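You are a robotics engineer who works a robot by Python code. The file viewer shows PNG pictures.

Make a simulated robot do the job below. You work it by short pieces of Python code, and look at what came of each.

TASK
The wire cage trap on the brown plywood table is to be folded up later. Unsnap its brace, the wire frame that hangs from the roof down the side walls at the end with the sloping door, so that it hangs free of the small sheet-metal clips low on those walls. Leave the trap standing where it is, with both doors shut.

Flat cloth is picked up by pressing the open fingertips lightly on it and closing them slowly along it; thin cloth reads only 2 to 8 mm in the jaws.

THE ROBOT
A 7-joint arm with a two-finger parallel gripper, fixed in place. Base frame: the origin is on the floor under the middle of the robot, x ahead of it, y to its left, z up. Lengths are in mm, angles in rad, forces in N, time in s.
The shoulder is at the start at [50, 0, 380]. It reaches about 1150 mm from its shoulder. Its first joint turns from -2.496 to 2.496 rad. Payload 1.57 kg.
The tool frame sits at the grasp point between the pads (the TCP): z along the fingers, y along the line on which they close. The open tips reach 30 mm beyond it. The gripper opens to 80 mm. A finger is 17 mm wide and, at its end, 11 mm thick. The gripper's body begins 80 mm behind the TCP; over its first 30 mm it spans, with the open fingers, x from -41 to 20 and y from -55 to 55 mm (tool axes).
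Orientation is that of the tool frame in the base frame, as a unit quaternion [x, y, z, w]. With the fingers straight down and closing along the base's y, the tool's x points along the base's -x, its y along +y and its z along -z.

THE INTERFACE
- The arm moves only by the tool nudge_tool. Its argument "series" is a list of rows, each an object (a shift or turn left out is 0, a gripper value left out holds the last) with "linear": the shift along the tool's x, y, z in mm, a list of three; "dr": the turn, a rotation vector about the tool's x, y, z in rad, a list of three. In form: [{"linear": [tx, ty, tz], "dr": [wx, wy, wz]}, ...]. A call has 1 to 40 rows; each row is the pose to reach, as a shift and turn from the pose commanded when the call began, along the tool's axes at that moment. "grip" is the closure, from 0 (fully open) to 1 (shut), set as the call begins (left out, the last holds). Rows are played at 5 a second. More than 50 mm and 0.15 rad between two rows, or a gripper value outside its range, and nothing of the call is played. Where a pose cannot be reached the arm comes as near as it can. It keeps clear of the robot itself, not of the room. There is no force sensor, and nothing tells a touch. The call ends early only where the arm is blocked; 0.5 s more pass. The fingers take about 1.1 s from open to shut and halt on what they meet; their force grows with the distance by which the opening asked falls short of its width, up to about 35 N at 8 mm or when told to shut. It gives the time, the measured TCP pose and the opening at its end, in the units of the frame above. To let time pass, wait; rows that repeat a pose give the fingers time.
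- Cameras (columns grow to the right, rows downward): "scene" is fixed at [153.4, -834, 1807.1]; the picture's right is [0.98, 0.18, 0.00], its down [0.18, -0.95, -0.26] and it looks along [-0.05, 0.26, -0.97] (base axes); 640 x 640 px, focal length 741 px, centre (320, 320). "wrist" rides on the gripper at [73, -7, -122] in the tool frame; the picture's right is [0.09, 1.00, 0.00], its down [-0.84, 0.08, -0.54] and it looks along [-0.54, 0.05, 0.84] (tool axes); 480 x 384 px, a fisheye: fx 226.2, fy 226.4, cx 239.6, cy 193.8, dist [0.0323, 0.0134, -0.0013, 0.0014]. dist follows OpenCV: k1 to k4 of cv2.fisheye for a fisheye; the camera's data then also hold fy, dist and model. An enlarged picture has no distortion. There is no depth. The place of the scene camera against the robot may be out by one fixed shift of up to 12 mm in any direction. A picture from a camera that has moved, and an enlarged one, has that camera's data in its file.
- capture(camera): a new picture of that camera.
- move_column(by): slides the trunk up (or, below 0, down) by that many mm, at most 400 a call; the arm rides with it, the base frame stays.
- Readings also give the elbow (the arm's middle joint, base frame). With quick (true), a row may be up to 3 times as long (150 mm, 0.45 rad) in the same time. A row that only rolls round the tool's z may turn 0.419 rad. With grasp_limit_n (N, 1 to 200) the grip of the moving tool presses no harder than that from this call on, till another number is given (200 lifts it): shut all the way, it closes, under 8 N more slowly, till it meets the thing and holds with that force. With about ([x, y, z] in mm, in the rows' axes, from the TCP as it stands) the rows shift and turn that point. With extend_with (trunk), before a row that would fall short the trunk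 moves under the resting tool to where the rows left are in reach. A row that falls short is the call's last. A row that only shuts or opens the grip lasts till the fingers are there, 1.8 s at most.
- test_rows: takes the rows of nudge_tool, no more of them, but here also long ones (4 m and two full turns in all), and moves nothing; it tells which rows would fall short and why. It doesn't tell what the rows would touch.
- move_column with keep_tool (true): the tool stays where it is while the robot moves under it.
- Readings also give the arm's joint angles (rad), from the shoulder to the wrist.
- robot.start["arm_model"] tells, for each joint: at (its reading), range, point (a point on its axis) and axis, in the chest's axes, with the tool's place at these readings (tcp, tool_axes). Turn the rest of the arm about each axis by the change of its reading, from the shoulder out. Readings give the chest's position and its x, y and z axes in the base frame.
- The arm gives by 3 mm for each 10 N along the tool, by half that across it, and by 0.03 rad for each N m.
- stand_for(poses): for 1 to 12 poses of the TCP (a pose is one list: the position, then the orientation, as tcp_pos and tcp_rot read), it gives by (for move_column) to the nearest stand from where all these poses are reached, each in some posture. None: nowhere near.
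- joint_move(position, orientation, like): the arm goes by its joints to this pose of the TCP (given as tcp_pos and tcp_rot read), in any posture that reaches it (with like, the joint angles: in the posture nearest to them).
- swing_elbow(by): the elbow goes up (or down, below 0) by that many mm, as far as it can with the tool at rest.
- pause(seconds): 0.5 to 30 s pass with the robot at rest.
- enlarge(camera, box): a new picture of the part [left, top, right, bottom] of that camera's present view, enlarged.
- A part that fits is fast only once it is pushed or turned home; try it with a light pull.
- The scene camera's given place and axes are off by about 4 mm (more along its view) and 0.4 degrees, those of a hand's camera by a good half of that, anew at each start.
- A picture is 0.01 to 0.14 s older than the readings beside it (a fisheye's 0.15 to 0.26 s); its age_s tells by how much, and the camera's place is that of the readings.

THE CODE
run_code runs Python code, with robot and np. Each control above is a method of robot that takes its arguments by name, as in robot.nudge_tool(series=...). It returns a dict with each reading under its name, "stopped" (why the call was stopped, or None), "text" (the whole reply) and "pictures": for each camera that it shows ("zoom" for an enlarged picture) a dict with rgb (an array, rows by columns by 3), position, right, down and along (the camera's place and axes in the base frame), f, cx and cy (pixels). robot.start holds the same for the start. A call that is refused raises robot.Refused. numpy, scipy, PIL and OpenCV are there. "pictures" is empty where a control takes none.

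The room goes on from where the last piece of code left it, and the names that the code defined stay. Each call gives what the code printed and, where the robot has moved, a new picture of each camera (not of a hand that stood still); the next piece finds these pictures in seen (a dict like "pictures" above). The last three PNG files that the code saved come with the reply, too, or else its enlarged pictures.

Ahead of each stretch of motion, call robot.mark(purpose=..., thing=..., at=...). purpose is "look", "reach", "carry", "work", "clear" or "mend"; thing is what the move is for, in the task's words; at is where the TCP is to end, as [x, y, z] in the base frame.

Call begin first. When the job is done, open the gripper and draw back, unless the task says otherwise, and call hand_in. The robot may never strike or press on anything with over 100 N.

Request:
begin()

```text
The code runs in /workdir/runs/start0.
time_s: 0.0
tcp_pos: [461.7, -257.0, 736.5]
tcp_rot: [-0.002, 1.0, 0.0, -0.001]
width: 80.2
joint angles: [0.559, 0.122, 0.002, 0.187, -0.003, 0.675, -0.562]
elbow: [259.0, -133.7, 965.2]
trunk travel left (down, up): [-100.0, 110.0]
chest position: [1.0, 0.3, 465.3]
chest axes: [[1.0, 0.0, -0.0012], [0.0, 1.0, 0.0002], [0.0012, -0.0002, 1.0]]
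at 0 s; pictures: scene, wrist
```

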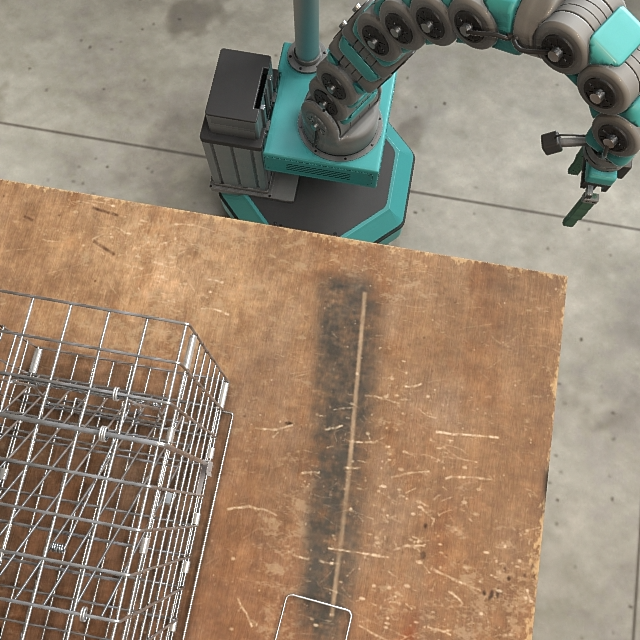

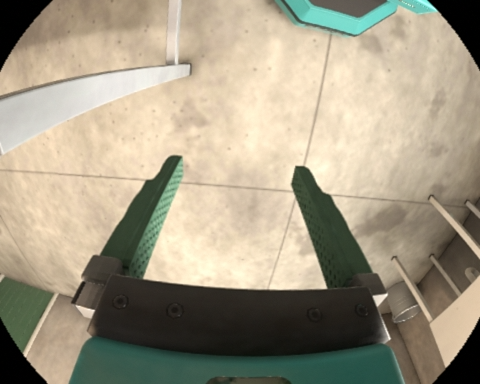

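```python
import json
for k,v in robot.start.items():
    if k=='pictures':
        for c,p in v.items():
            print(c,{a:(b if a!='rgb' else b.shape) for a,b in p.items()})
    else: print(k,v)
r=robot.enlarge(camera='scene',box=[0,270,260,530])
r=robot.enlarge(camera='scene',box=[0,400,240,640])
```

```text
stopped None
text time_s: 0.0
tcp_pos: [461.7, -257.0, 736.5]
tcp_rot: [-0.002, 1.0, 0.0, -0.001]
width: 80.2
joint angles: [0.559, 0.122, 0.002, 0.187, -0.003, 0.675, -0.562]
elbow: [259.0, -133.7, 965.2]
trunk travel left (down, up): [-100.0, 110.0]
chest position: [1.0, 0.3, 465.3]
chest axes: [[1.0, 0.0, -0.0012], [0.0, 1.0, 0.0002], [0.0012, -0.0002, 1.0]]
time_s 0.0
tcp_pos [461.7, -257.0, 736.5]
tcp_rot [-0.002, 1.0, 0.0, -0.001]
width 80.2
joint angles [0.559, 0.122, 0.002, 0.187, -0.003, 0.675, -0.562]
elbow [259.0, -133.7, 965.2]
trunk travel left (down, up) [-100.0, 110.0]
chest position [1.0, 0.3, 465.3]
chest axes [[1.0, 0.0, -0.0012], [0.0, 1.0, 0.0002], [0.0012, -0.0002, 1.0]]
scene {'position': array([ 153.4, -834. , 1807.1]), 'right': array([0.9833, 0.1818, 0.    ]), 'down': array([ 0.1755, -0.949 , -0.262 ]), 'along': array([-0.0476,  0.2576, -0.9651]), 'f': 741.1, 'cx': 320.0, 'cy': 320.0, 'age_s': 0.113, 'rgb': (640, 640, 3)}
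wrist {'position': array([ 388.5, -265.7,  859.8]), 'right': array([-0.094 ,  0.9955,  0.0023]), 'down': array([0.8376, 0.0778, 0.5406]), 'along': array([ 0.538 ,  0.0527, -0.8413]), 'f': 226.2, 'cx': 239.6, 'cy': 193.8, 'fy': 226.4, 'dist': array([ 0.0323,  0.0134, -0.0013,  0.0014]), 'model': 'fisheye', 'age_s': 0.169, 'rgb': (384, 480, 3)}
arm_model {'at': [0.55816, 0.12305, 0.0014, 0.18658, -0.00314, 0.67562, -0.56182], 'range': [[-2.46091, 2.46091], [-0.41888, 0.64577], [-0.62832, 0.62832], [-0.29671, 0.64577], [-2.86234, 2.86234], [-0.68068, 0.68068], [-3.00197, 3.00197]], 'point': [[49.6, 0.1, -84.7], [71.7, -13.9, 141.6], [115.5, -41.4, 275.9], [259.2, -132.2, 500.5], [313.9, -166.5, 532.2], [459.5, -258.0, 488.3], [459.6, -258.0, 428.3]], 'axis': [[0.0012, -0.0002, -1.0], [1.589, 2.5446, 0.0014], [1.5831, -0.9881, -0.7192], [2.1221, 3.3907, 0.0125], [0.7601, -0.4773, 0.4409], [1.5951, 2.5408, 0.0008], [0.0006, -0.0001, -1.0]], 'slides': [False, False, False, False, False, False, False], 'tcp': [459.7, -258.0, 273.3], 'tool_axes': [[-1.0, -0.0011, -0.0006], [-0.0011, 1.0, -0.0001], [0.0006, -0.0001, -1.0]]}
at 0 s; pictures: 002_zoom.png, 003_zoom.png
```

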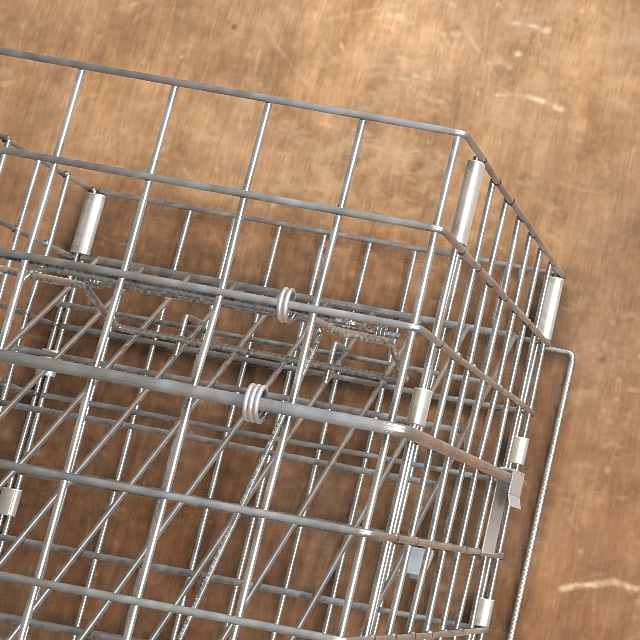

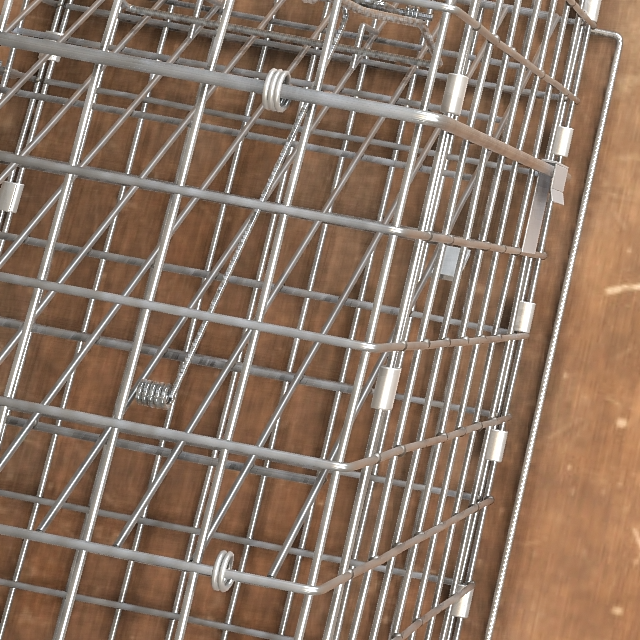

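```python
r=robot.enlarge(camera='scene',box=[150,410,250,510])
print({a:(b if a!='rgb' else b.shape) for a,b in r['pictures']['zoom'].items()})
r=robot.enlarge(camera='scene',box=[185,445,230,490])
r=robot.enlarge(camera='scene',box=[0,330,140,470])
```

```text
{'position': array([ 153.4, -834. , 1807.1]), 'right': array([0.9833, 0.1818, 0.    ]), 'down': array([ 0.1755, -0.949 , -0.262 ]), 'along': array([-0.0476,  0.2576, -0.9651]), 'f': 4743.0, 'cx': 1088.0, 'cy': -576.0, 'age_s': 0.113, 'rgb': (640, 640, 3)}
at 0 s; pictures: 004_zoom.png, 005_zoom.png, 006_zoom.png
```

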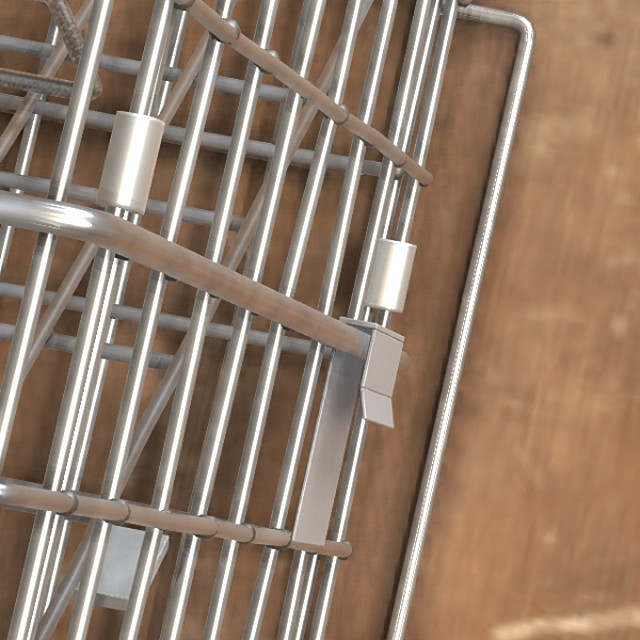

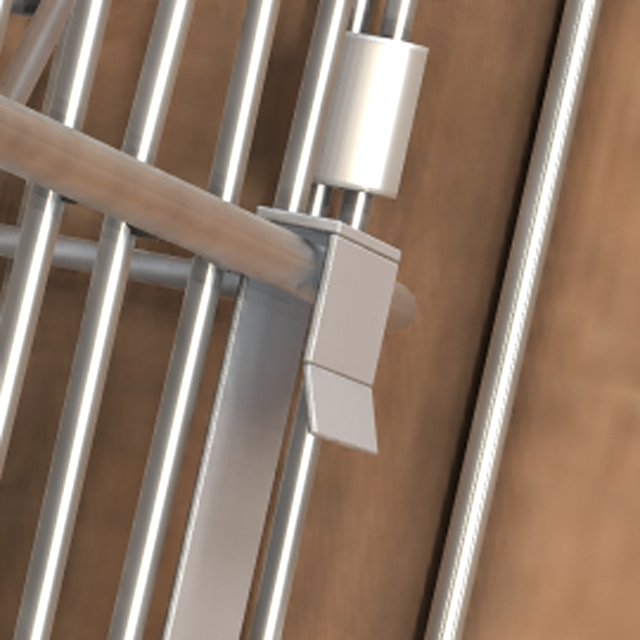

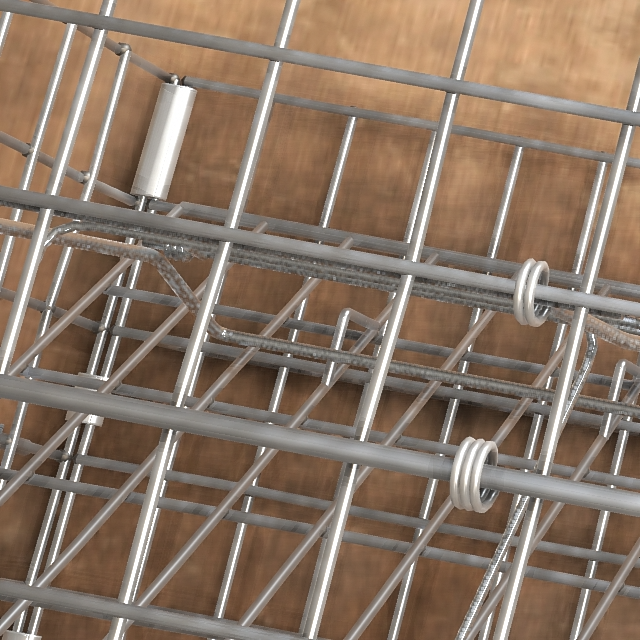

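```python
import cv2
from PIL import Image
S=robot.start['pictures']['scene']
def ray(p,u,v):
    if p.get('model')=='fisheye':
        K=np.array([[p['f'],0,p['cx']],[0,p['fy'],p['cy']],[0,0,1]])
        x,y=cv2.fisheye.undistortPoints(np.array([[[u,v]]],float),K,np.array(p['dist'],float))[0,0]
    else:
        x=(u-p['cx'])/p['f'];y=(v-p['cy'])/p.get('fy',p['f'])
    d=x*np.array(p['right'])+y*np.array(p['down'])+np.array(p['along'])
    return np.array(p['position'],float),d/np.linalg.norm(d)
def atz(p,u,v,z):
    o,d=ray(p,u,v);return o+d*(z-o[2])/d[2]
def proj(p,X):
    X=np.atleast_2d(X)-np.array(p['position'])
    c=np.stack([X@p['right'],X@p['down'],X@p['along']],1)
    if p.get('model')=='fisheye':
        r=np.hypot(c[:,0],c[:,1]);th=np.arctan2(r,c[:,2]);k=p['dist']
        td=th*(1+k[0]*th**2+k[1]*th**4+k[2]*th**6+k[3]*th**8)
        return np.stack([p['cx']+p['f']*td*c[:,0]/r,p['cy']+p['fy']*td*c[:,1]/r],1)
    return np.stack([p['cx']+p['f']*c[:,0]/c[:,2],p['cy']+p.get('fy',p['f'])*c[:,1]/c[:,2]],1)
np.set_printoptions(precision=1,suppress=True)
for z in (600,700,750,800,900):
    print(z,[atz(S,*q,z) for q in [(0,181),(566,277),(533,640),(229,384),(190,325),(210,467)]])
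W=robot.start['pictures']['wrist']
Image.fromarray(W['rgb']).resize((1200,960),Image.LANCZOS).save('w.png')
Image.fromarray(S['rgb']).resize((1280,1280),Image.LANCZOS).save('s.png')
```

```text
600 [array([-512.2, -363.4,  600. ]), array([ 494.7, -360. ,  600. ]), array([ 501.3, -945.9,  600. ]), array([ -33.8, -646.6,  600. ]), array([-119.9, -560.2,  600. ]), array([ -35. , -783.7,  600. ])]
700 [array([-457.1, -402.4,  700. ]), array([ 466.5, -399.3,  700. ]), array([ 472.5, -936.6,  700. ]), array([ -18.3, -662.1,  700. ]), array([ -97.3, -582.9,  700. ]), array([ -19.4, -787.9,  700. ])]
750 [array([-429.5, -421.9,  750. ]), array([ 452.3, -418.9,  750. ]), array([ 458.1, -932. ,  750. ]), array([ -10.5, -669.9,  750. ]), array([ -85.9, -594.2,  750. ]), array([ -11.6, -790. ,  750. ])]
800 [array([-402. , -441.4,  800. ]), array([ 438.2, -438.5,  800. ]), array([ 443.7, -927.3,  800. ]), array([  -2.8, -677.7,  800. ]), array([ -74.6, -605.6,  800. ]), array([  -3.8, -792. ,  800. ])]
900 [array([-346.8, -480.4,  900. ]), array([ 409.9, -477.8,  900. ]), array([ 414.9, -918.1,  900. ]), array([  12.7, -693.2,  900. ]), array([ -52. , -628.2,  900. ]), array([  11.8, -796.2,  900. ])]
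at 0 s; pictures: w.png, s.png
```

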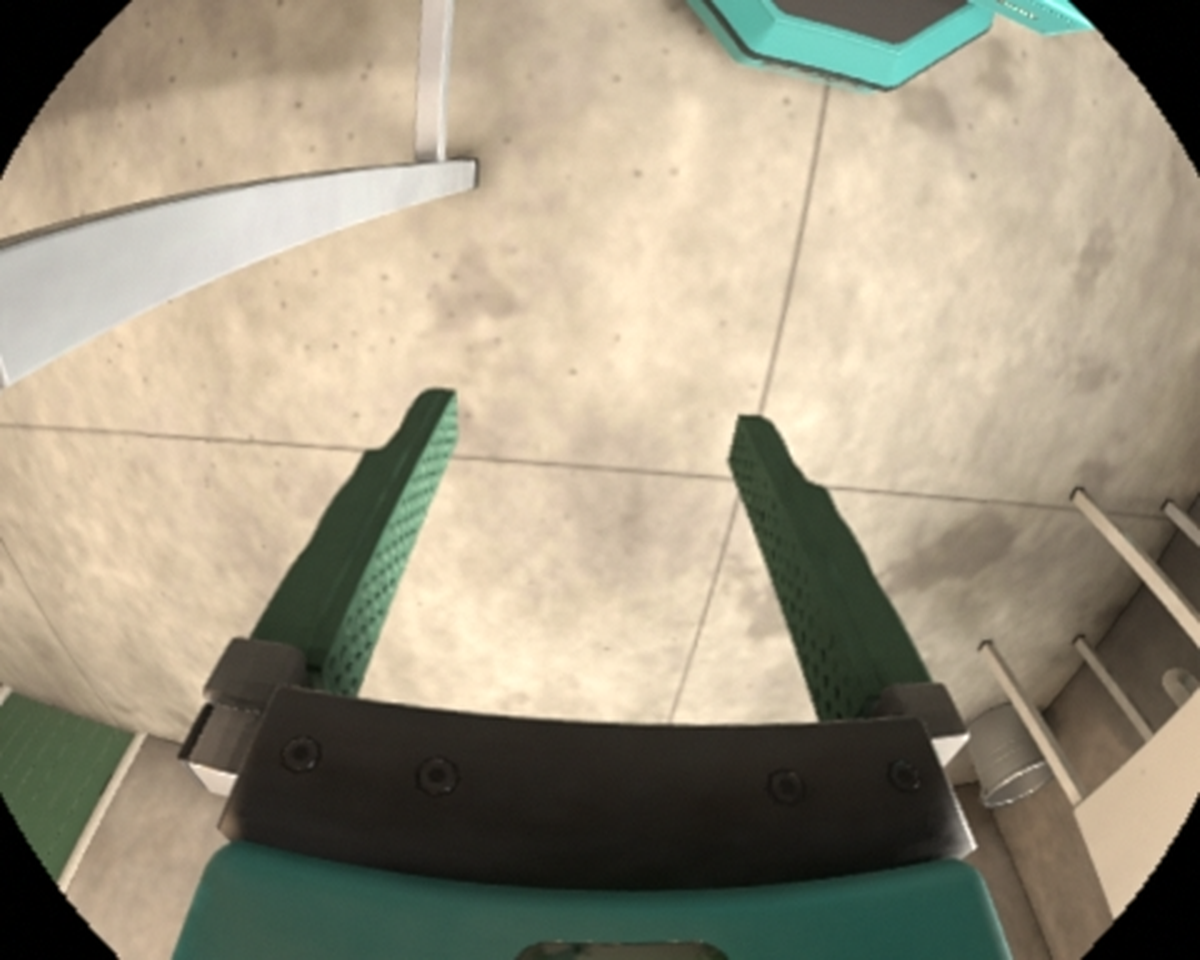

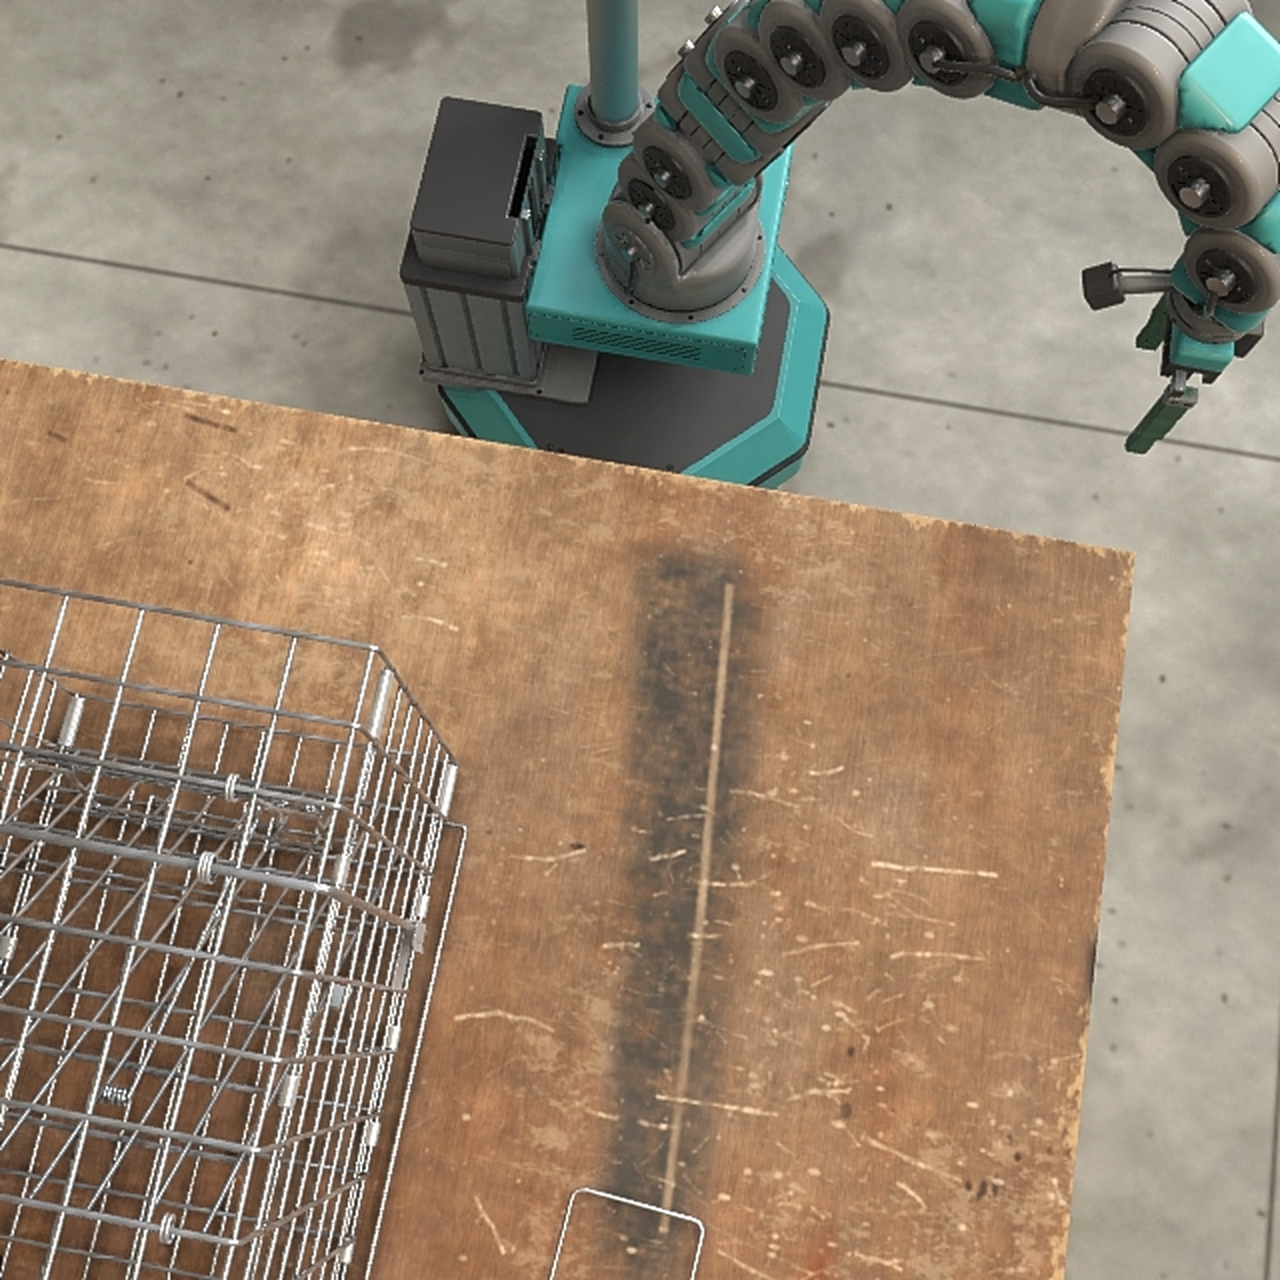

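```python
from scipy.spatial.transform import Rotation as Rot
print('leg foot',atz(W,190,66,0),atz(W,190,74,0))
def z2(box,u,v): 
    s=(box[2]-box[0])/640; return box[0]+u*s, box[1]+v*s
b=[0,270,260,530]
for T in (780,820,860,900,940):
    fc=atz(S,*z2(b,562,277),T); fl=atz(S,*z2(b,95,191),T)
    zs=np.arange(T,T+400,1.)
    e=[np.linalg.norm((atz(S,*z2(b,465,134),z)-fc)[:2]) for z in zs]
    zr=zs[np.argmin(e)]
    rp=[atz(S,*z2(b,*q),zr) for q in [(465,134),(440,228),(418,328),(400,428),(368,533),(340,637)]]
    print(T,'floor',fc,fl,'w',np.linalg.norm(fc-fl).round(1),'H',zr-T,min(e).round(1),'roof',np.array(rp).tolist().__len__(),[p[:2] for p in rp])
robot.enlarge(camera='scene',box=[0,420,110,530])
robot.enlarge(camera='scene',box=[80,380,190,490])
robot.enlarge(camera='scene',box=[140,500,280,640])
```

```text
leg foot [ 410.  -441.3    0. ] [ 439.7 -440.1    0. ]
780 floor [  -7.3 -672.7  780. ] [-283.2 -672.6  780. ] w 276.0 H 320.0 0.8 roof 6 [array([  -7.9, -673.3]), array([  -8.9, -712.5]), array([  -8.1, -752.8]), array([  -5.9, -791.7]), array([  -8.5, -832.3]), array([  -9.6, -871. ])]
820 floor [  -1. -679.  820.] [-266.2 -678.8  820. ] w 265.2 H 308.0 0.8 roof 6 [array([  -1.5, -679.6]), array([  -2.4, -717.3]), array([  -1.7, -756.1]), array([   0.4, -793.4]), array([  -2. , -832.3]), array([  -3.1, -869.5])]
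860 floor [   5.2 -685.3  860. ] [-249.2 -685.1  860. ] w 254.5 H 295.0 0.7 roof 6 [array([   4.7, -685.8]), array([   3.8, -722. ]), array([   4.5, -759.2]), array([   6.5, -795. ]), array([   4.1, -832.4]), array([   3.1, -868.1])]
900 floor [  11.5 -691.5  900. ] [-232.2 -691.4  900. ] w 243.7 H 283.0 0.7 roof 6 [array([  11.1, -692.1]), array([  10.2, -726.8]), array([  10.9, -762.4]), array([  12.8, -796.7]), array([  10.5, -832.5]), array([   9.5, -866.7])]
940 floor [  17.7 -697.8  940. ] [-215.2 -697.7  940. ] w 233.0 H 270.0 0.7 roof 6 [array([  17.2, -698.3]), array([  16.4, -731.4]), array([  17. , -765.5]), array([  18.9, -798.3]), array([  16.7, -832.5]), array([  15.8, -865.2])]
at 0 s; pictures: 007_zoom.png, 008_zoom.png, 009_zoom.png
```

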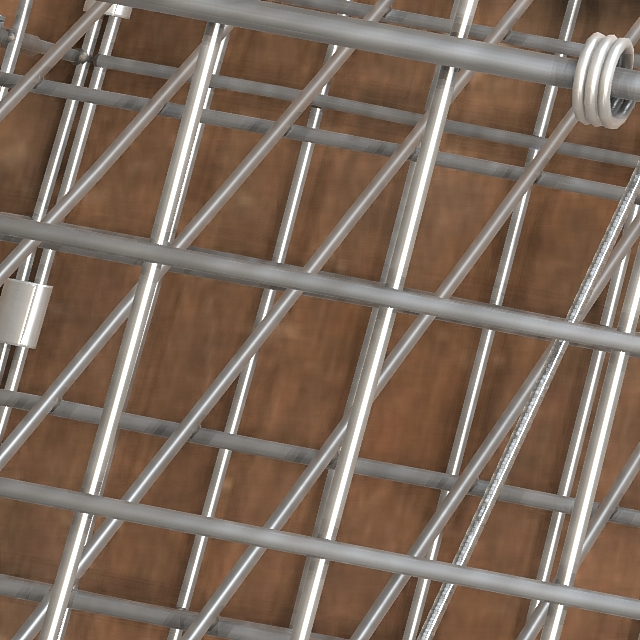

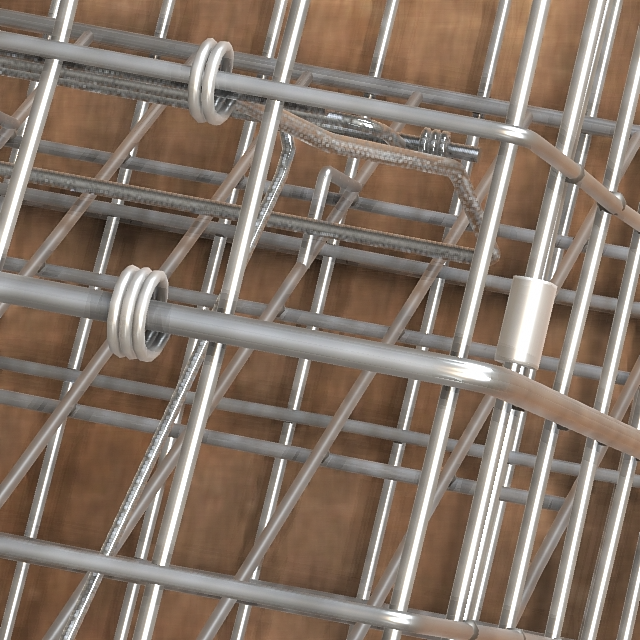

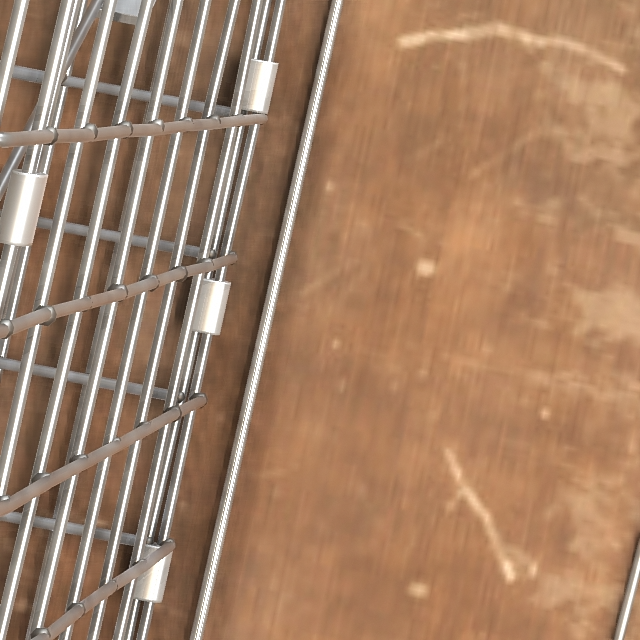

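```python
def Rz(yaw,pitch,roll=0):
    # fingers point along heading 'yaw' (deg, base), pitched down by 'pitch'; camera on top at roll 0
    a=np.radians(yaw);p=np.radians(pitch)
    z=np.array([np.cos(a)*np.cos(p),np.sin(a)*np.cos(p),-np.sin(p)])
    x=np.array([np.cos(a)*np.sin(p),np.sin(a)*np.sin(p),np.cos(p)])
    y=np.cross(z,x)
    return Rot.from_matrix(np.stack([x,y,z],1))*Rot.from_rotvec([0,0,np.radians(roll)])
for yaw in (180,195,210,225,240,255):
    out=[]
    for pitch in (0,15,30,45,60):
        R=Rz(yaw,pitch); tip=np.array([0,-790,890.]); P=tip-30*R.apply([0,0,1])
        try:
            r=robot.stand_for(poses=[list(P)+list(R.as_quat())])
            out.append(r.get('by',r['text']))
        except robot.Refused as e: out.append(str(e))
    print(yaw,out)
print(r)
```

```text
180 [None, None, None, None, None]
195 [None, None, None, None, None]
210 [100.0, 100.0, None, None, None]
225 [100.0, 100.0, 100.0, None, None]
240 [100.0, 100.0, 100.0, None, None]
255 [0.0, 100.0, 100.0, 100.0, None]
{'stopped': None, 'text': 'by: None', 'by': None, 'pictures': {}}
at 0 s; pictures: scene, wrist
```

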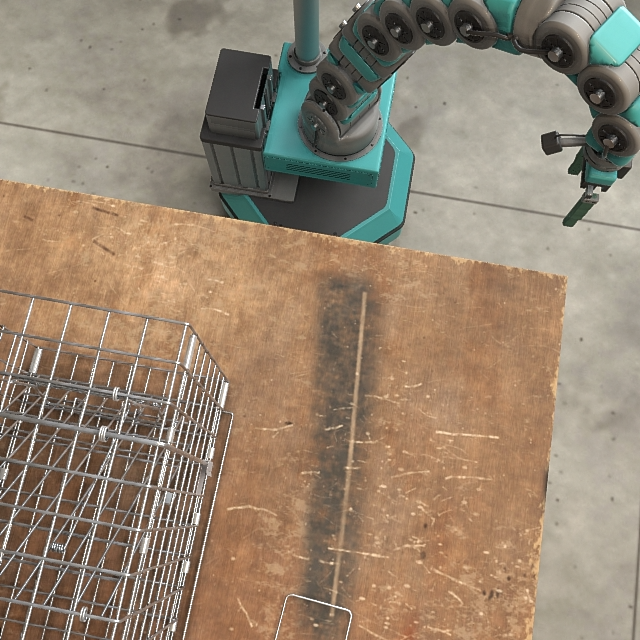

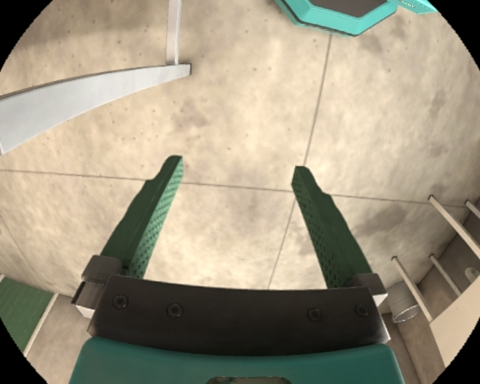

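```python
robot.enlarge(camera='wrist',box=[130,140,210,220])
robot.enlarge(camera='wrist',box=[270,150,350,230])
robot.enlarge(camera='scene',box=[530,120,640,230])
```

```text
at 0 s; pictures: 041_zoom.png, 042_zoom.png, 043_zoom.png
```

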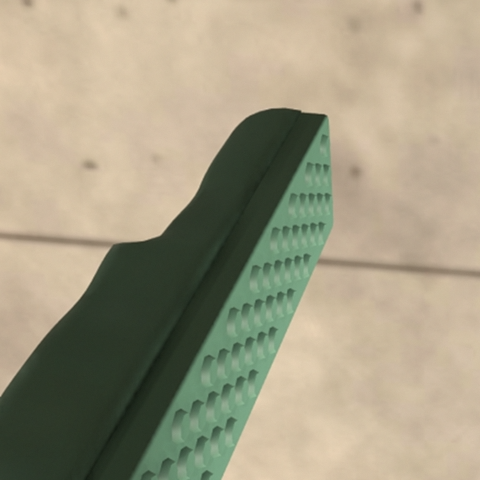

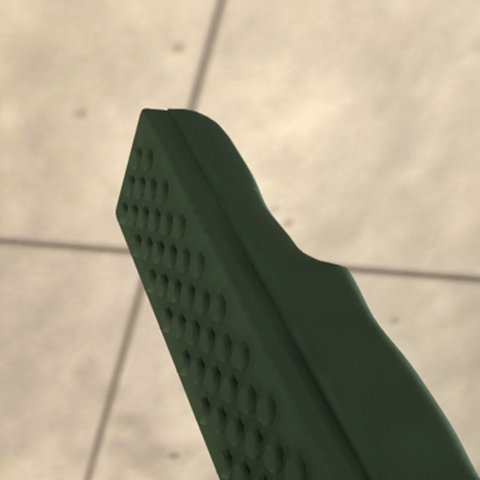

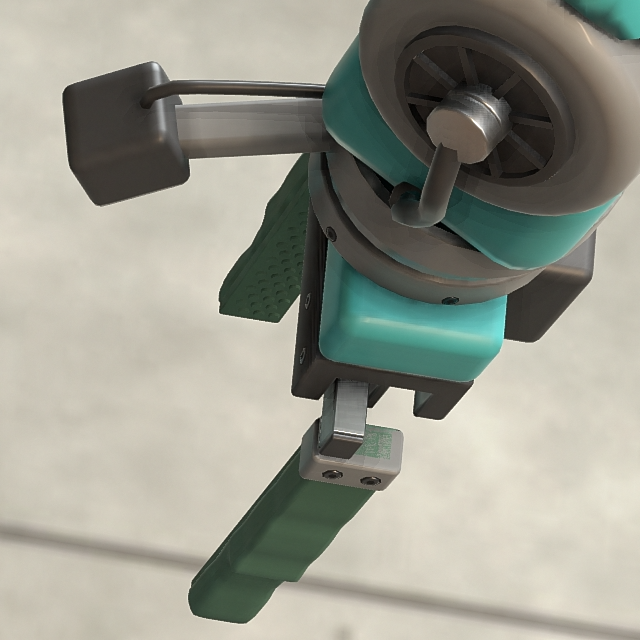

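```python
robot.mark(purpose='reach',thing='brace of the cage trap',at=[130,-630,980])
st=robot.move_column(by=100)
print(st['text'])
def pose(st): return np.array(st['tcp_pos'],float),Rot.from_quat(st['tcp_rot'])
def mkrows(P0,R0,path):
    return [dict(linear=[float(v) for v in R0.inv().apply(P-P0)],dr=[float(v) for v in (R0.inv()*R).as_rotvec()]) for P,R in path]
def steps(P0,R0,path):
    q=[(P0,R0)]+path
    return max(np.linalg.norm(b[0]-a[0]) for a,b in zip(q,q[1:])),max((a[1].inv()*b[1]).magnitude() for a,b in zip(q,q[1:]))
def bez(C,s):
    C=[np.array(c,float) for c in C]
    while len(C)>1: C=[a+(b-a)*s for a,b in zip(C,C[1:])]
    return C[0]
def ease(n,k=0.5):
    t=np.arange(1,n+1)/n
    return (1-k)*t+k*(1-np.cos(np.pi*t))/2
Pc,Rc=pose(st)
path=[(bez([Pc,(470,-280,1060),(300,-560,1050),(130,-630,990)],s),Rz(328+(240-328)*s,90+(18-90)*s,148+(270-148)*s)) for s in ease(30)]
print(steps(Pc,Rc,path))
print(robot.test_rows(series=mkrows(Pc,Rc,path)))
```

```text
time_s: 1.8
tcp_pos: [461.8, -259.4, 835.8]
tcp_rot: [-0.002, 1.0, 0.0, -0.002]
width: 80.2
joint angles: [0.55, 0.124, 0.005, 0.187, -0.01, 0.675, -0.56]
elbow: [258.8, -132.7, 1065.4]
trunk travel left (down, up): [-200.0, 10.0]
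chest position: [1.6, 0.1, 564.2]
chest axes: [[1.0, 0.0, -0.0012], [0.0, 1.0, 0.0002], [0.0012, -0.0002, 1.0]]
(np.float64(27.266854356674777), 0.15937458868249596)
{'stopped': None, 'text': 'would fall short: row 3, 4, 5, 6, 7, 8, 9, 10, 11, 25 (row 3: joint 6 at its end (1 is at the shoulder); short by 6.0 mm and 0.035 rad; another posture of the arm reaches the last pose; with extend_with the robot looks for a place from which the rows are in reach)', 'would fall short': 'row 3, 4, 5, 6, 7, 8, 9, 10, 11, 25 (row 3: joint 6 at its end (1 is at the shoulder); short by 6.0 mm and 0.035 rad; another posture of the arm reaches the last pose; with extend_with the robot looks for a place from which the rows are in reach)', 'pictures': {}}
at 2 s; pictures: scene, wrist
```

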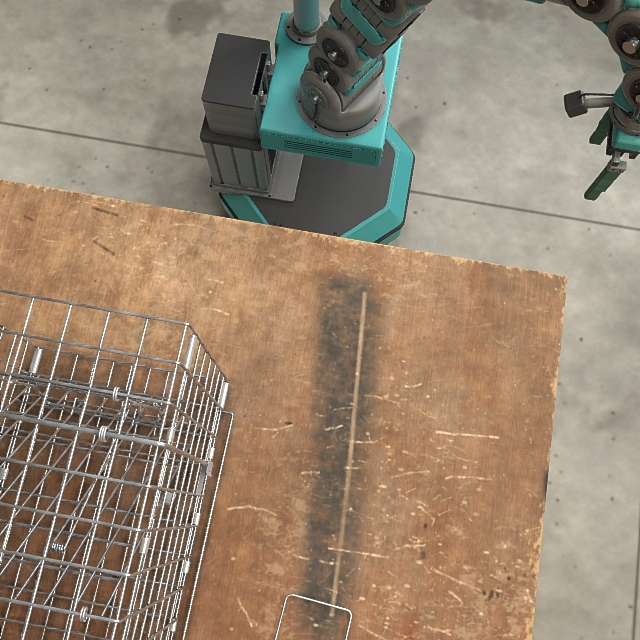

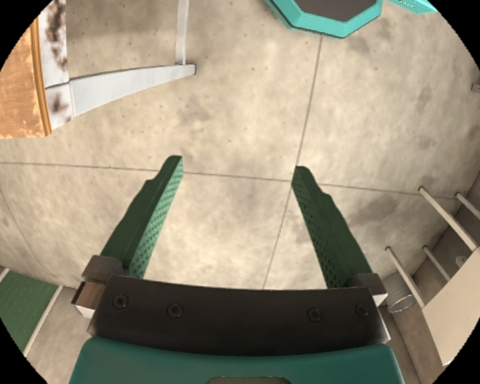

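```python
za=robot.enlarge(camera='wrist',box=[10,90,80,160])['pictures']['zoom']
zb=robot.enlarge(camera='scene',box=[530,240,600,310])['pictures']['zoom']
def tri(obs):
    A=np.zeros((3,3));b=np.zeros(3);rs=[ray(*o) for o in obs]
    for o,d in rs:
        M=np.eye(3)-np.outer(d,d);A+=M;b+=M@o
    X=np.linalg.solve(A,b)
    return X,[round(float(np.linalg.norm(np.cross(X-o,d))),1) for o,d in rs]
print(tri([(seen['wrist'],45,136),(S,566,277)]))
```

```text
(array([ 442.7, -437.3,  798.4]), [3.9, 3.9])
at 2 s; pictures: 047_zoom.png, 048_zoom.png
```

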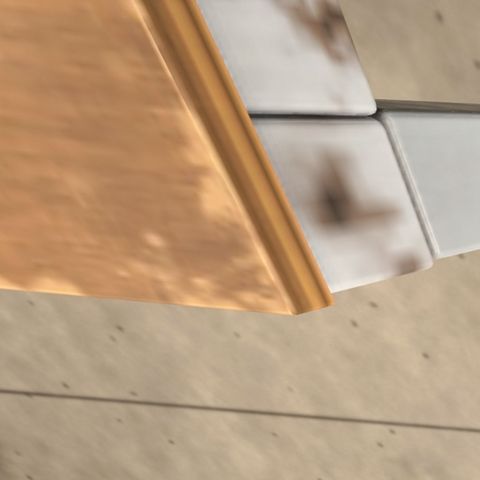

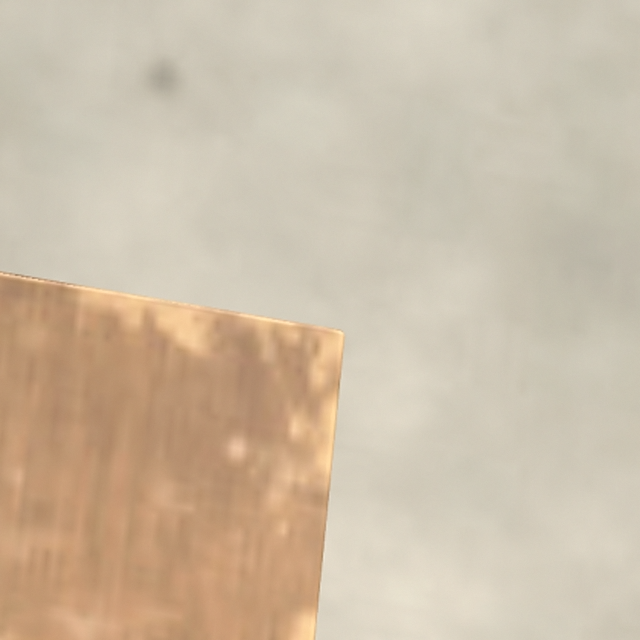

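```python
print(tri([(za,296,314),(zb,344,331)]))
def mk(n=32):
    out=[]
    for s in ease(n,0.4):
        sp=1-(1-s)**1.8
        out.append((bez([Pc,(560,-310,1010),(330,-620,1020),(90,-680,935)],s),Rz(328+(242-328)*s**1.3,90+(12-90)*sp,148+(270-148)*s)))
    return out
path=mk()
print(steps(Pc,Rc,path))
print([p[0] for p in path[::3]])
print(robot.test_rows(series=mkrows(Pc,Rc,path))['text'])
for pitch in (0,6,12):
  for yaw in (235,242,250):
    R=Rz(yaw,pitch,270)
    ps=[list(np.array(t)-30*R.apply([0,0,1]))+list(R.as_quat()) for t in [(10,-790,885),(10,-830,885)]]
    print(pitch,yaw,robot.stand_for(poses=ps)['by'])
```

```text
(array([ 443.7, -436.3,  799.7]), [3.1, 3.1])
(np.float64(28.825256011422233), 0.13965522196660912)
[array([ 467.2, -262.7,  845.9]), array([ 480.6, -279.1,  879. ]), array([ 484.9, -307.7,  913.1]), array([ 474.7, -350. ,  944.1]), array([ 447.2, -404.5,  968.1]), array([ 402.7, -466.2,  982.6]), array([ 345. , -528.2,  987. ]), array([ 280. , -583.7,  982.2]), array([ 214.5, -627.6,  970.8]), array([ 154.5, -658. ,  955.6]), array([ 104.2, -676.2,  939.9])]
would fall short: row 27 (row 27: joint 6 at its end (1 is at the shoulder); short by 16.0 mm and 4.294 rad; another posture of the arm reaches the last pose; with extend_with the robot looks for a place from which the rows are in reach)
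0 235 0.0
0 242 0.0
0 250 0.0
6 235 0.0
6 242 0.0
6 250 0.0
12 235 0.0
12 242 0.0
12 250 0.0
at 2 s; pictures: scene, wrist
```

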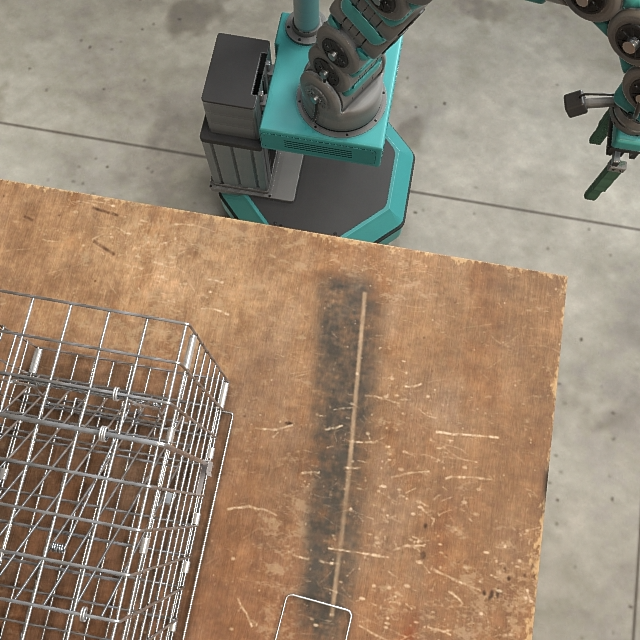

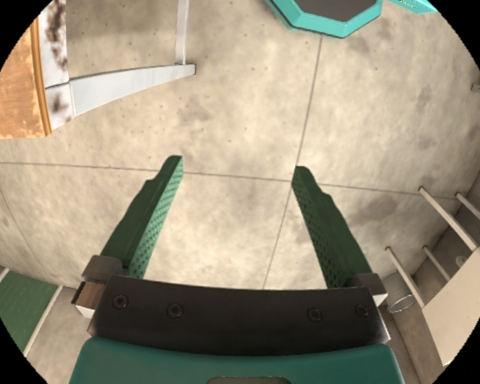

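```python
def mkrows(P0,R0,path):
    out=[];prev=np.zeros(3)
    for P,R in path:
        rv=(R0.inv()*R).as_rotvec();n=np.linalg.norm(rv)
        if n>1:
            alt=rv*(1-2*np.pi/n)
            if np.linalg.norm(alt-prev)<np.linalg.norm(rv-prev): rv=alt
        prev=rv
        out.append(dict(linear=[float(v) for v in R0.inv().apply(P-P0)],dr=[float(v) for v in rv]))
    return out
rows=mkrows(Pc,Rc,path)
d=np.array([r['dr'] for r in rows]);print(np.linalg.norm(d,axis=1).round(2).tolist(),np.linalg.norm(np.diff(d,axis=0),axis=1).round(3).tolist())
print(robot.test_rows(series=rows)['text'])
```

```text
[0.08, 0.16, 0.24, 0.34, 0.44, 0.55, 0.67, 0.79, 0.92, 1.05, 1.19, 1.32, 1.46, 1.6, 1.74, 1.88, 2.02, 2.15, 2.28, 2.41, 2.53, 2.65, 2.76, 2.87, 2.97, 3.07, 3.16, 3.24, 3.32, 3.4, 3.46, 3.53] [0.08, 0.088, 0.096, 0.104, 0.111, 0.117, 0.123, 0.128, 0.132, 0.135, 0.138, 0.139, 0.14, 0.139, 0.138, 0.137, 0.134, 0.131, 0.128, 0.123, 0.119, 0.114, 0.109, 0.104, 0.099, 0.093, 0.088, 0.082, 0.076, 0.07, 0.064]
every row is in reach
at 2 s; pictures: scene, wrist
```

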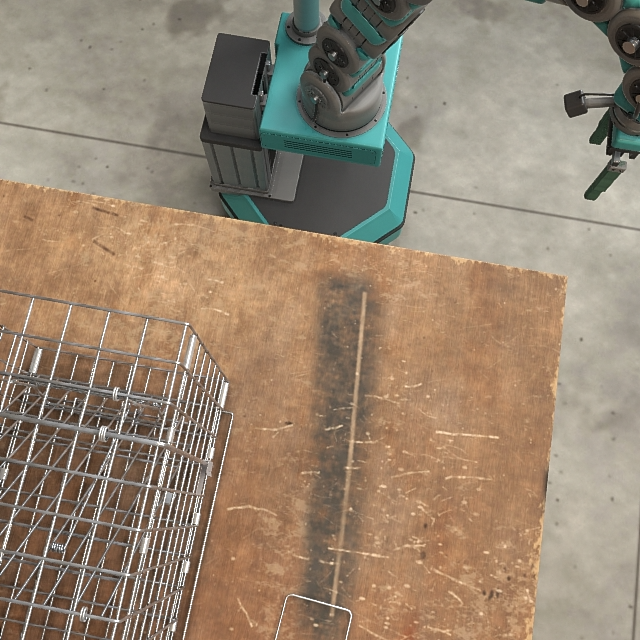

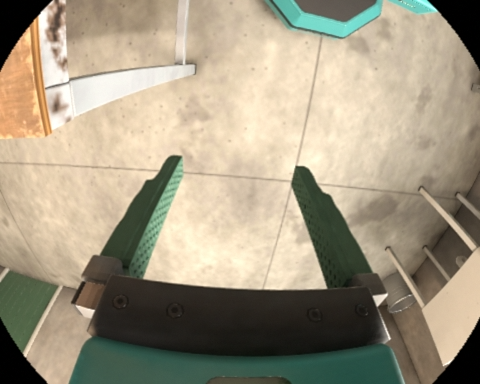

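```python
REF={}
for k,bx in dict(clip=[150,410,250,510],end=[0,270,260,530],low=[0,400,240,640]).items():
    REF[k]=robot.enlarge(camera='scene',box=bx)['pictures']['zoom']
robot.mark(purpose='reach',thing='brace of the cage trap',at=[90,-680,935])
st=robot.nudge_tool(series=rows,grip=1)
Pc,Rc=path[-1]
print(st['text'])
print(pose(st)[0]-Pc,(Rc.inv()*pose(st)[1]).as_rotvec()*1000)
Image.fromarray(st['pictures']['wrist']['rgb']).rotate(90,expand=True).resize((960,1200),Image.LANCZOS).save('w.png')
```

```text
time_s: 8.6
tcp_pos: [87.2, -679.2, 934.2]
tcp_rot: [0.753, -0.192, -0.151, 0.611]
width: 0.2
joint angles: [2.035, 0.009, -0.543, 0.276, 0.271, 0.199, 2.433]
elbow: [231.5, -223.5, 955.5]
joints allow a turn about the tool's z of: [0.698, -6.109]
trunk travel left (down, up): [-200.0, 10.0]
chest position: [-0.5, -1.4, 565.6]
chest axes: [[1.0, 0.0001, -0.0002], [-0.0001, 1.0, 0.001], [0.0002, -0.001, 1.0]]
[-2.8  0.8 -0.8] [-0.2 -3.2  8.1]
Traceback (most recent call last):
  File "code11", line 10, in <module>
    Image.fromarray(st['pictures']['wrist']['rgb']).rotate(90,expand=True).resize((960,1200),Image.LANCZOS).save('w.png')
                    ~~~~~~~~~~~~~~^^^^^^^^^
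KeyError: 'wrist'
at 9 s; pictures: scene, wrist, 062_zoom.png, 063_zoom.png, 064_zoom.png
```

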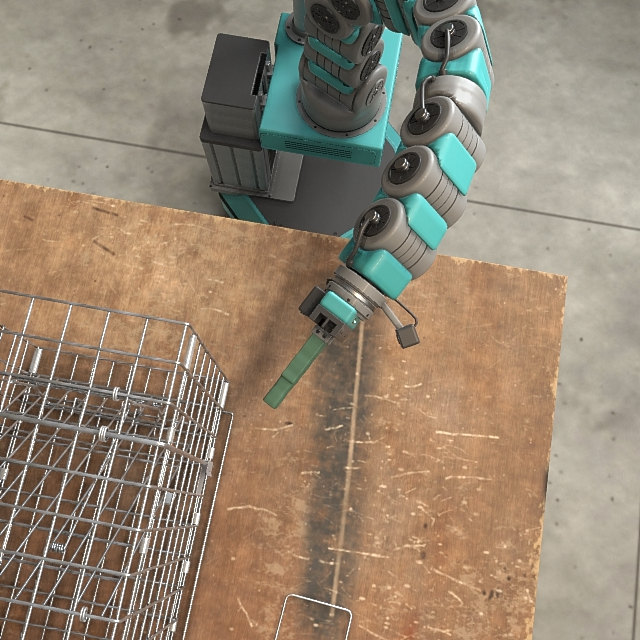

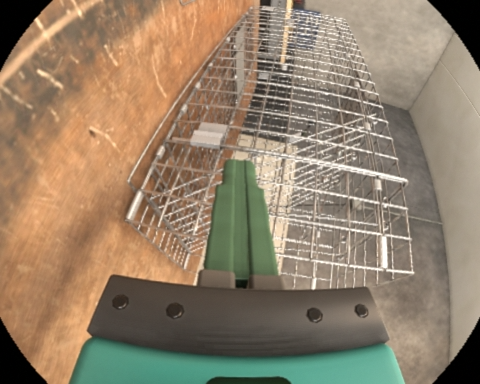

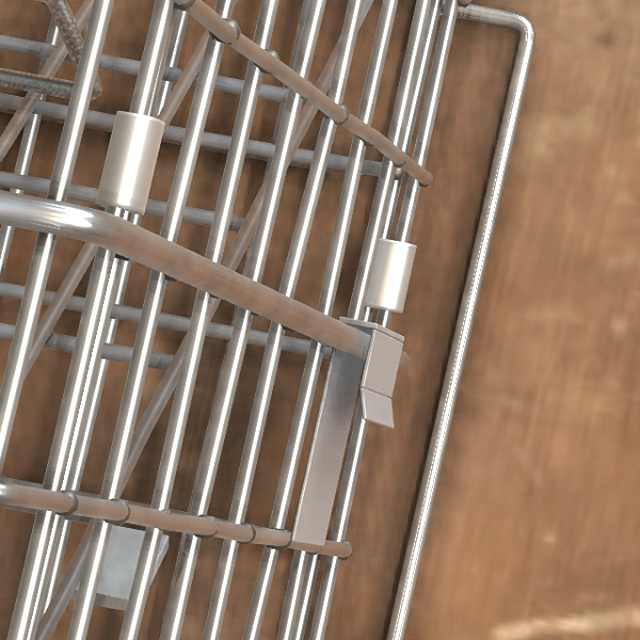

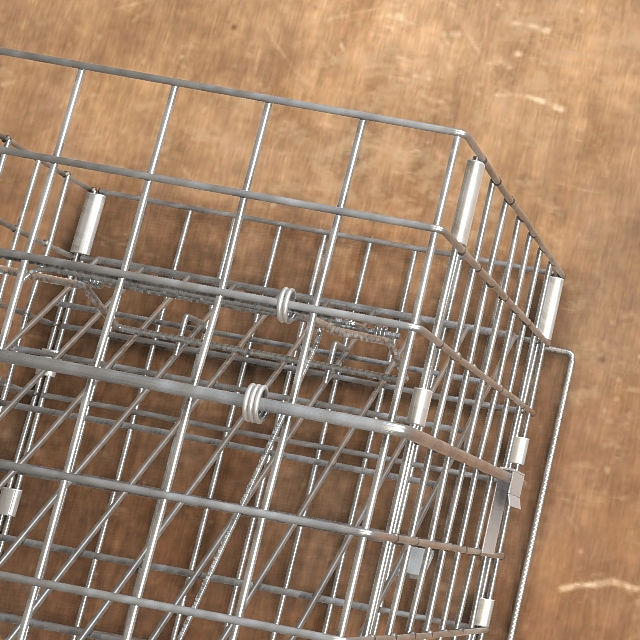

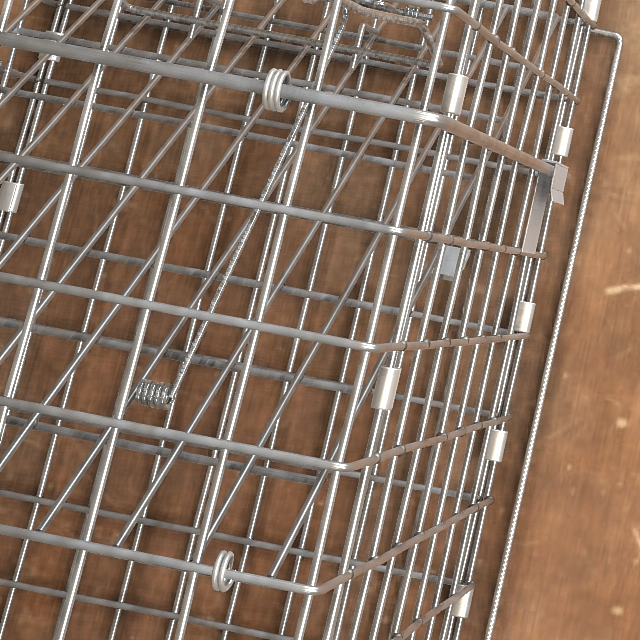

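```python
W1=seen['wrist'];S1=seen['scene']
A1=robot.enlarge(camera='wrist',box=[170,100,250,180])['pictures']['zoom']
A2=robot.enlarge(camera='wrist',box=[150,60,310,220])['pictures']['zoom']
A3=robot.enlarge(camera='wrist',box=[310,120,430,240])['pictures']['zoom']
print({a:(b if a!='rgb' else b.shape) for a,b in A1.items()})
```

```text
{'position': array([ 207.5, -608.7,  954.3]), 'right': array([-0. , -0.2,  1. ]), 'down': array([-0.5,  0.8,  0.2]), 'along': array([-0.9, -0.5, -0.1]), 'f': 1234.0, 'cx': 416.0, 'cy': 555.4, 'age_s': 0.161, 'rgb': (480, 480, 3)}
at 9 s; pictures: 067_zoom.png, 068_zoom.png, 069_zoom.png
```

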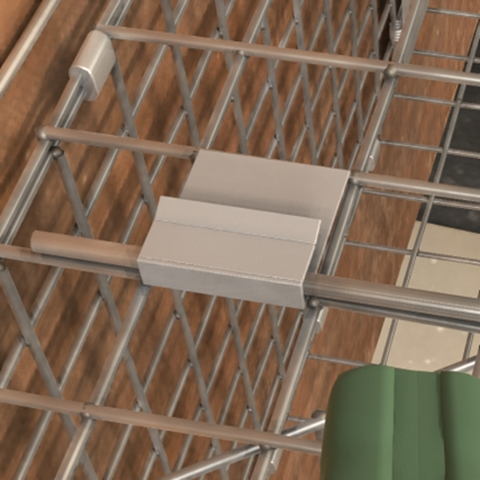

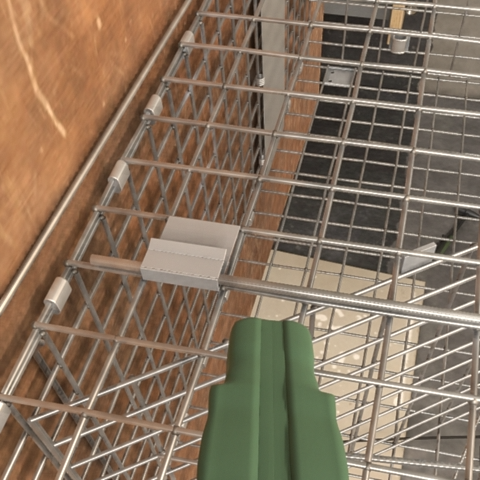

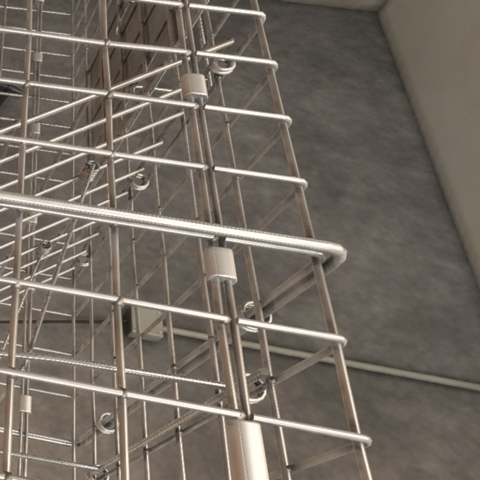

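```python
from PIL import ImageDraw
def show(p,pts=(),lines=(),name='o.png',scale=2):
    im=Image.fromarray(p['rgb']);im=im.resize((im.width*scale,im.height*scale),Image.LANCZOS);d=ImageDraw.Draw(im)
    for X in pts:
        u,v=(proj(p,X)[0]+0.0)*scale;d.ellipse([u-3,v-3,u+3,v+3],outline=(255,0,0))
    for L in lines:
        q=proj(p,np.linspace(L[0],L[1],12))*scale;d.line([tuple(a) for a in q],fill=(255,255,0),width=1)
    im.save(name)
Pm,Rm=pose(st)
tipc=lambda P,R:[P+R.apply([x,y,30]) for x in (8.5,-8.5) for y in (-11,0,11)]
B1=robot.enlarge(camera='scene',box=[240,340,320,420])['pictures']['zoom']
B2=robot.enlarge(camera='wrist',box=[210,135,270,195])['pictures']['zoom']
show(B1,tipc(Pm,Rm),name='a.png',scale=1);show(B2,tipc(Pm,Rm),name='b.png');show(A1,name='c.png')
print(Rm.as_matrix().round(3).tolist())
```

```text
[[0.881, -0.105, -0.462], [-0.474, -0.18, -0.862], [0.007, 0.978, -0.208]]
at 9 s; pictures: a.png, b.png, c.png
```

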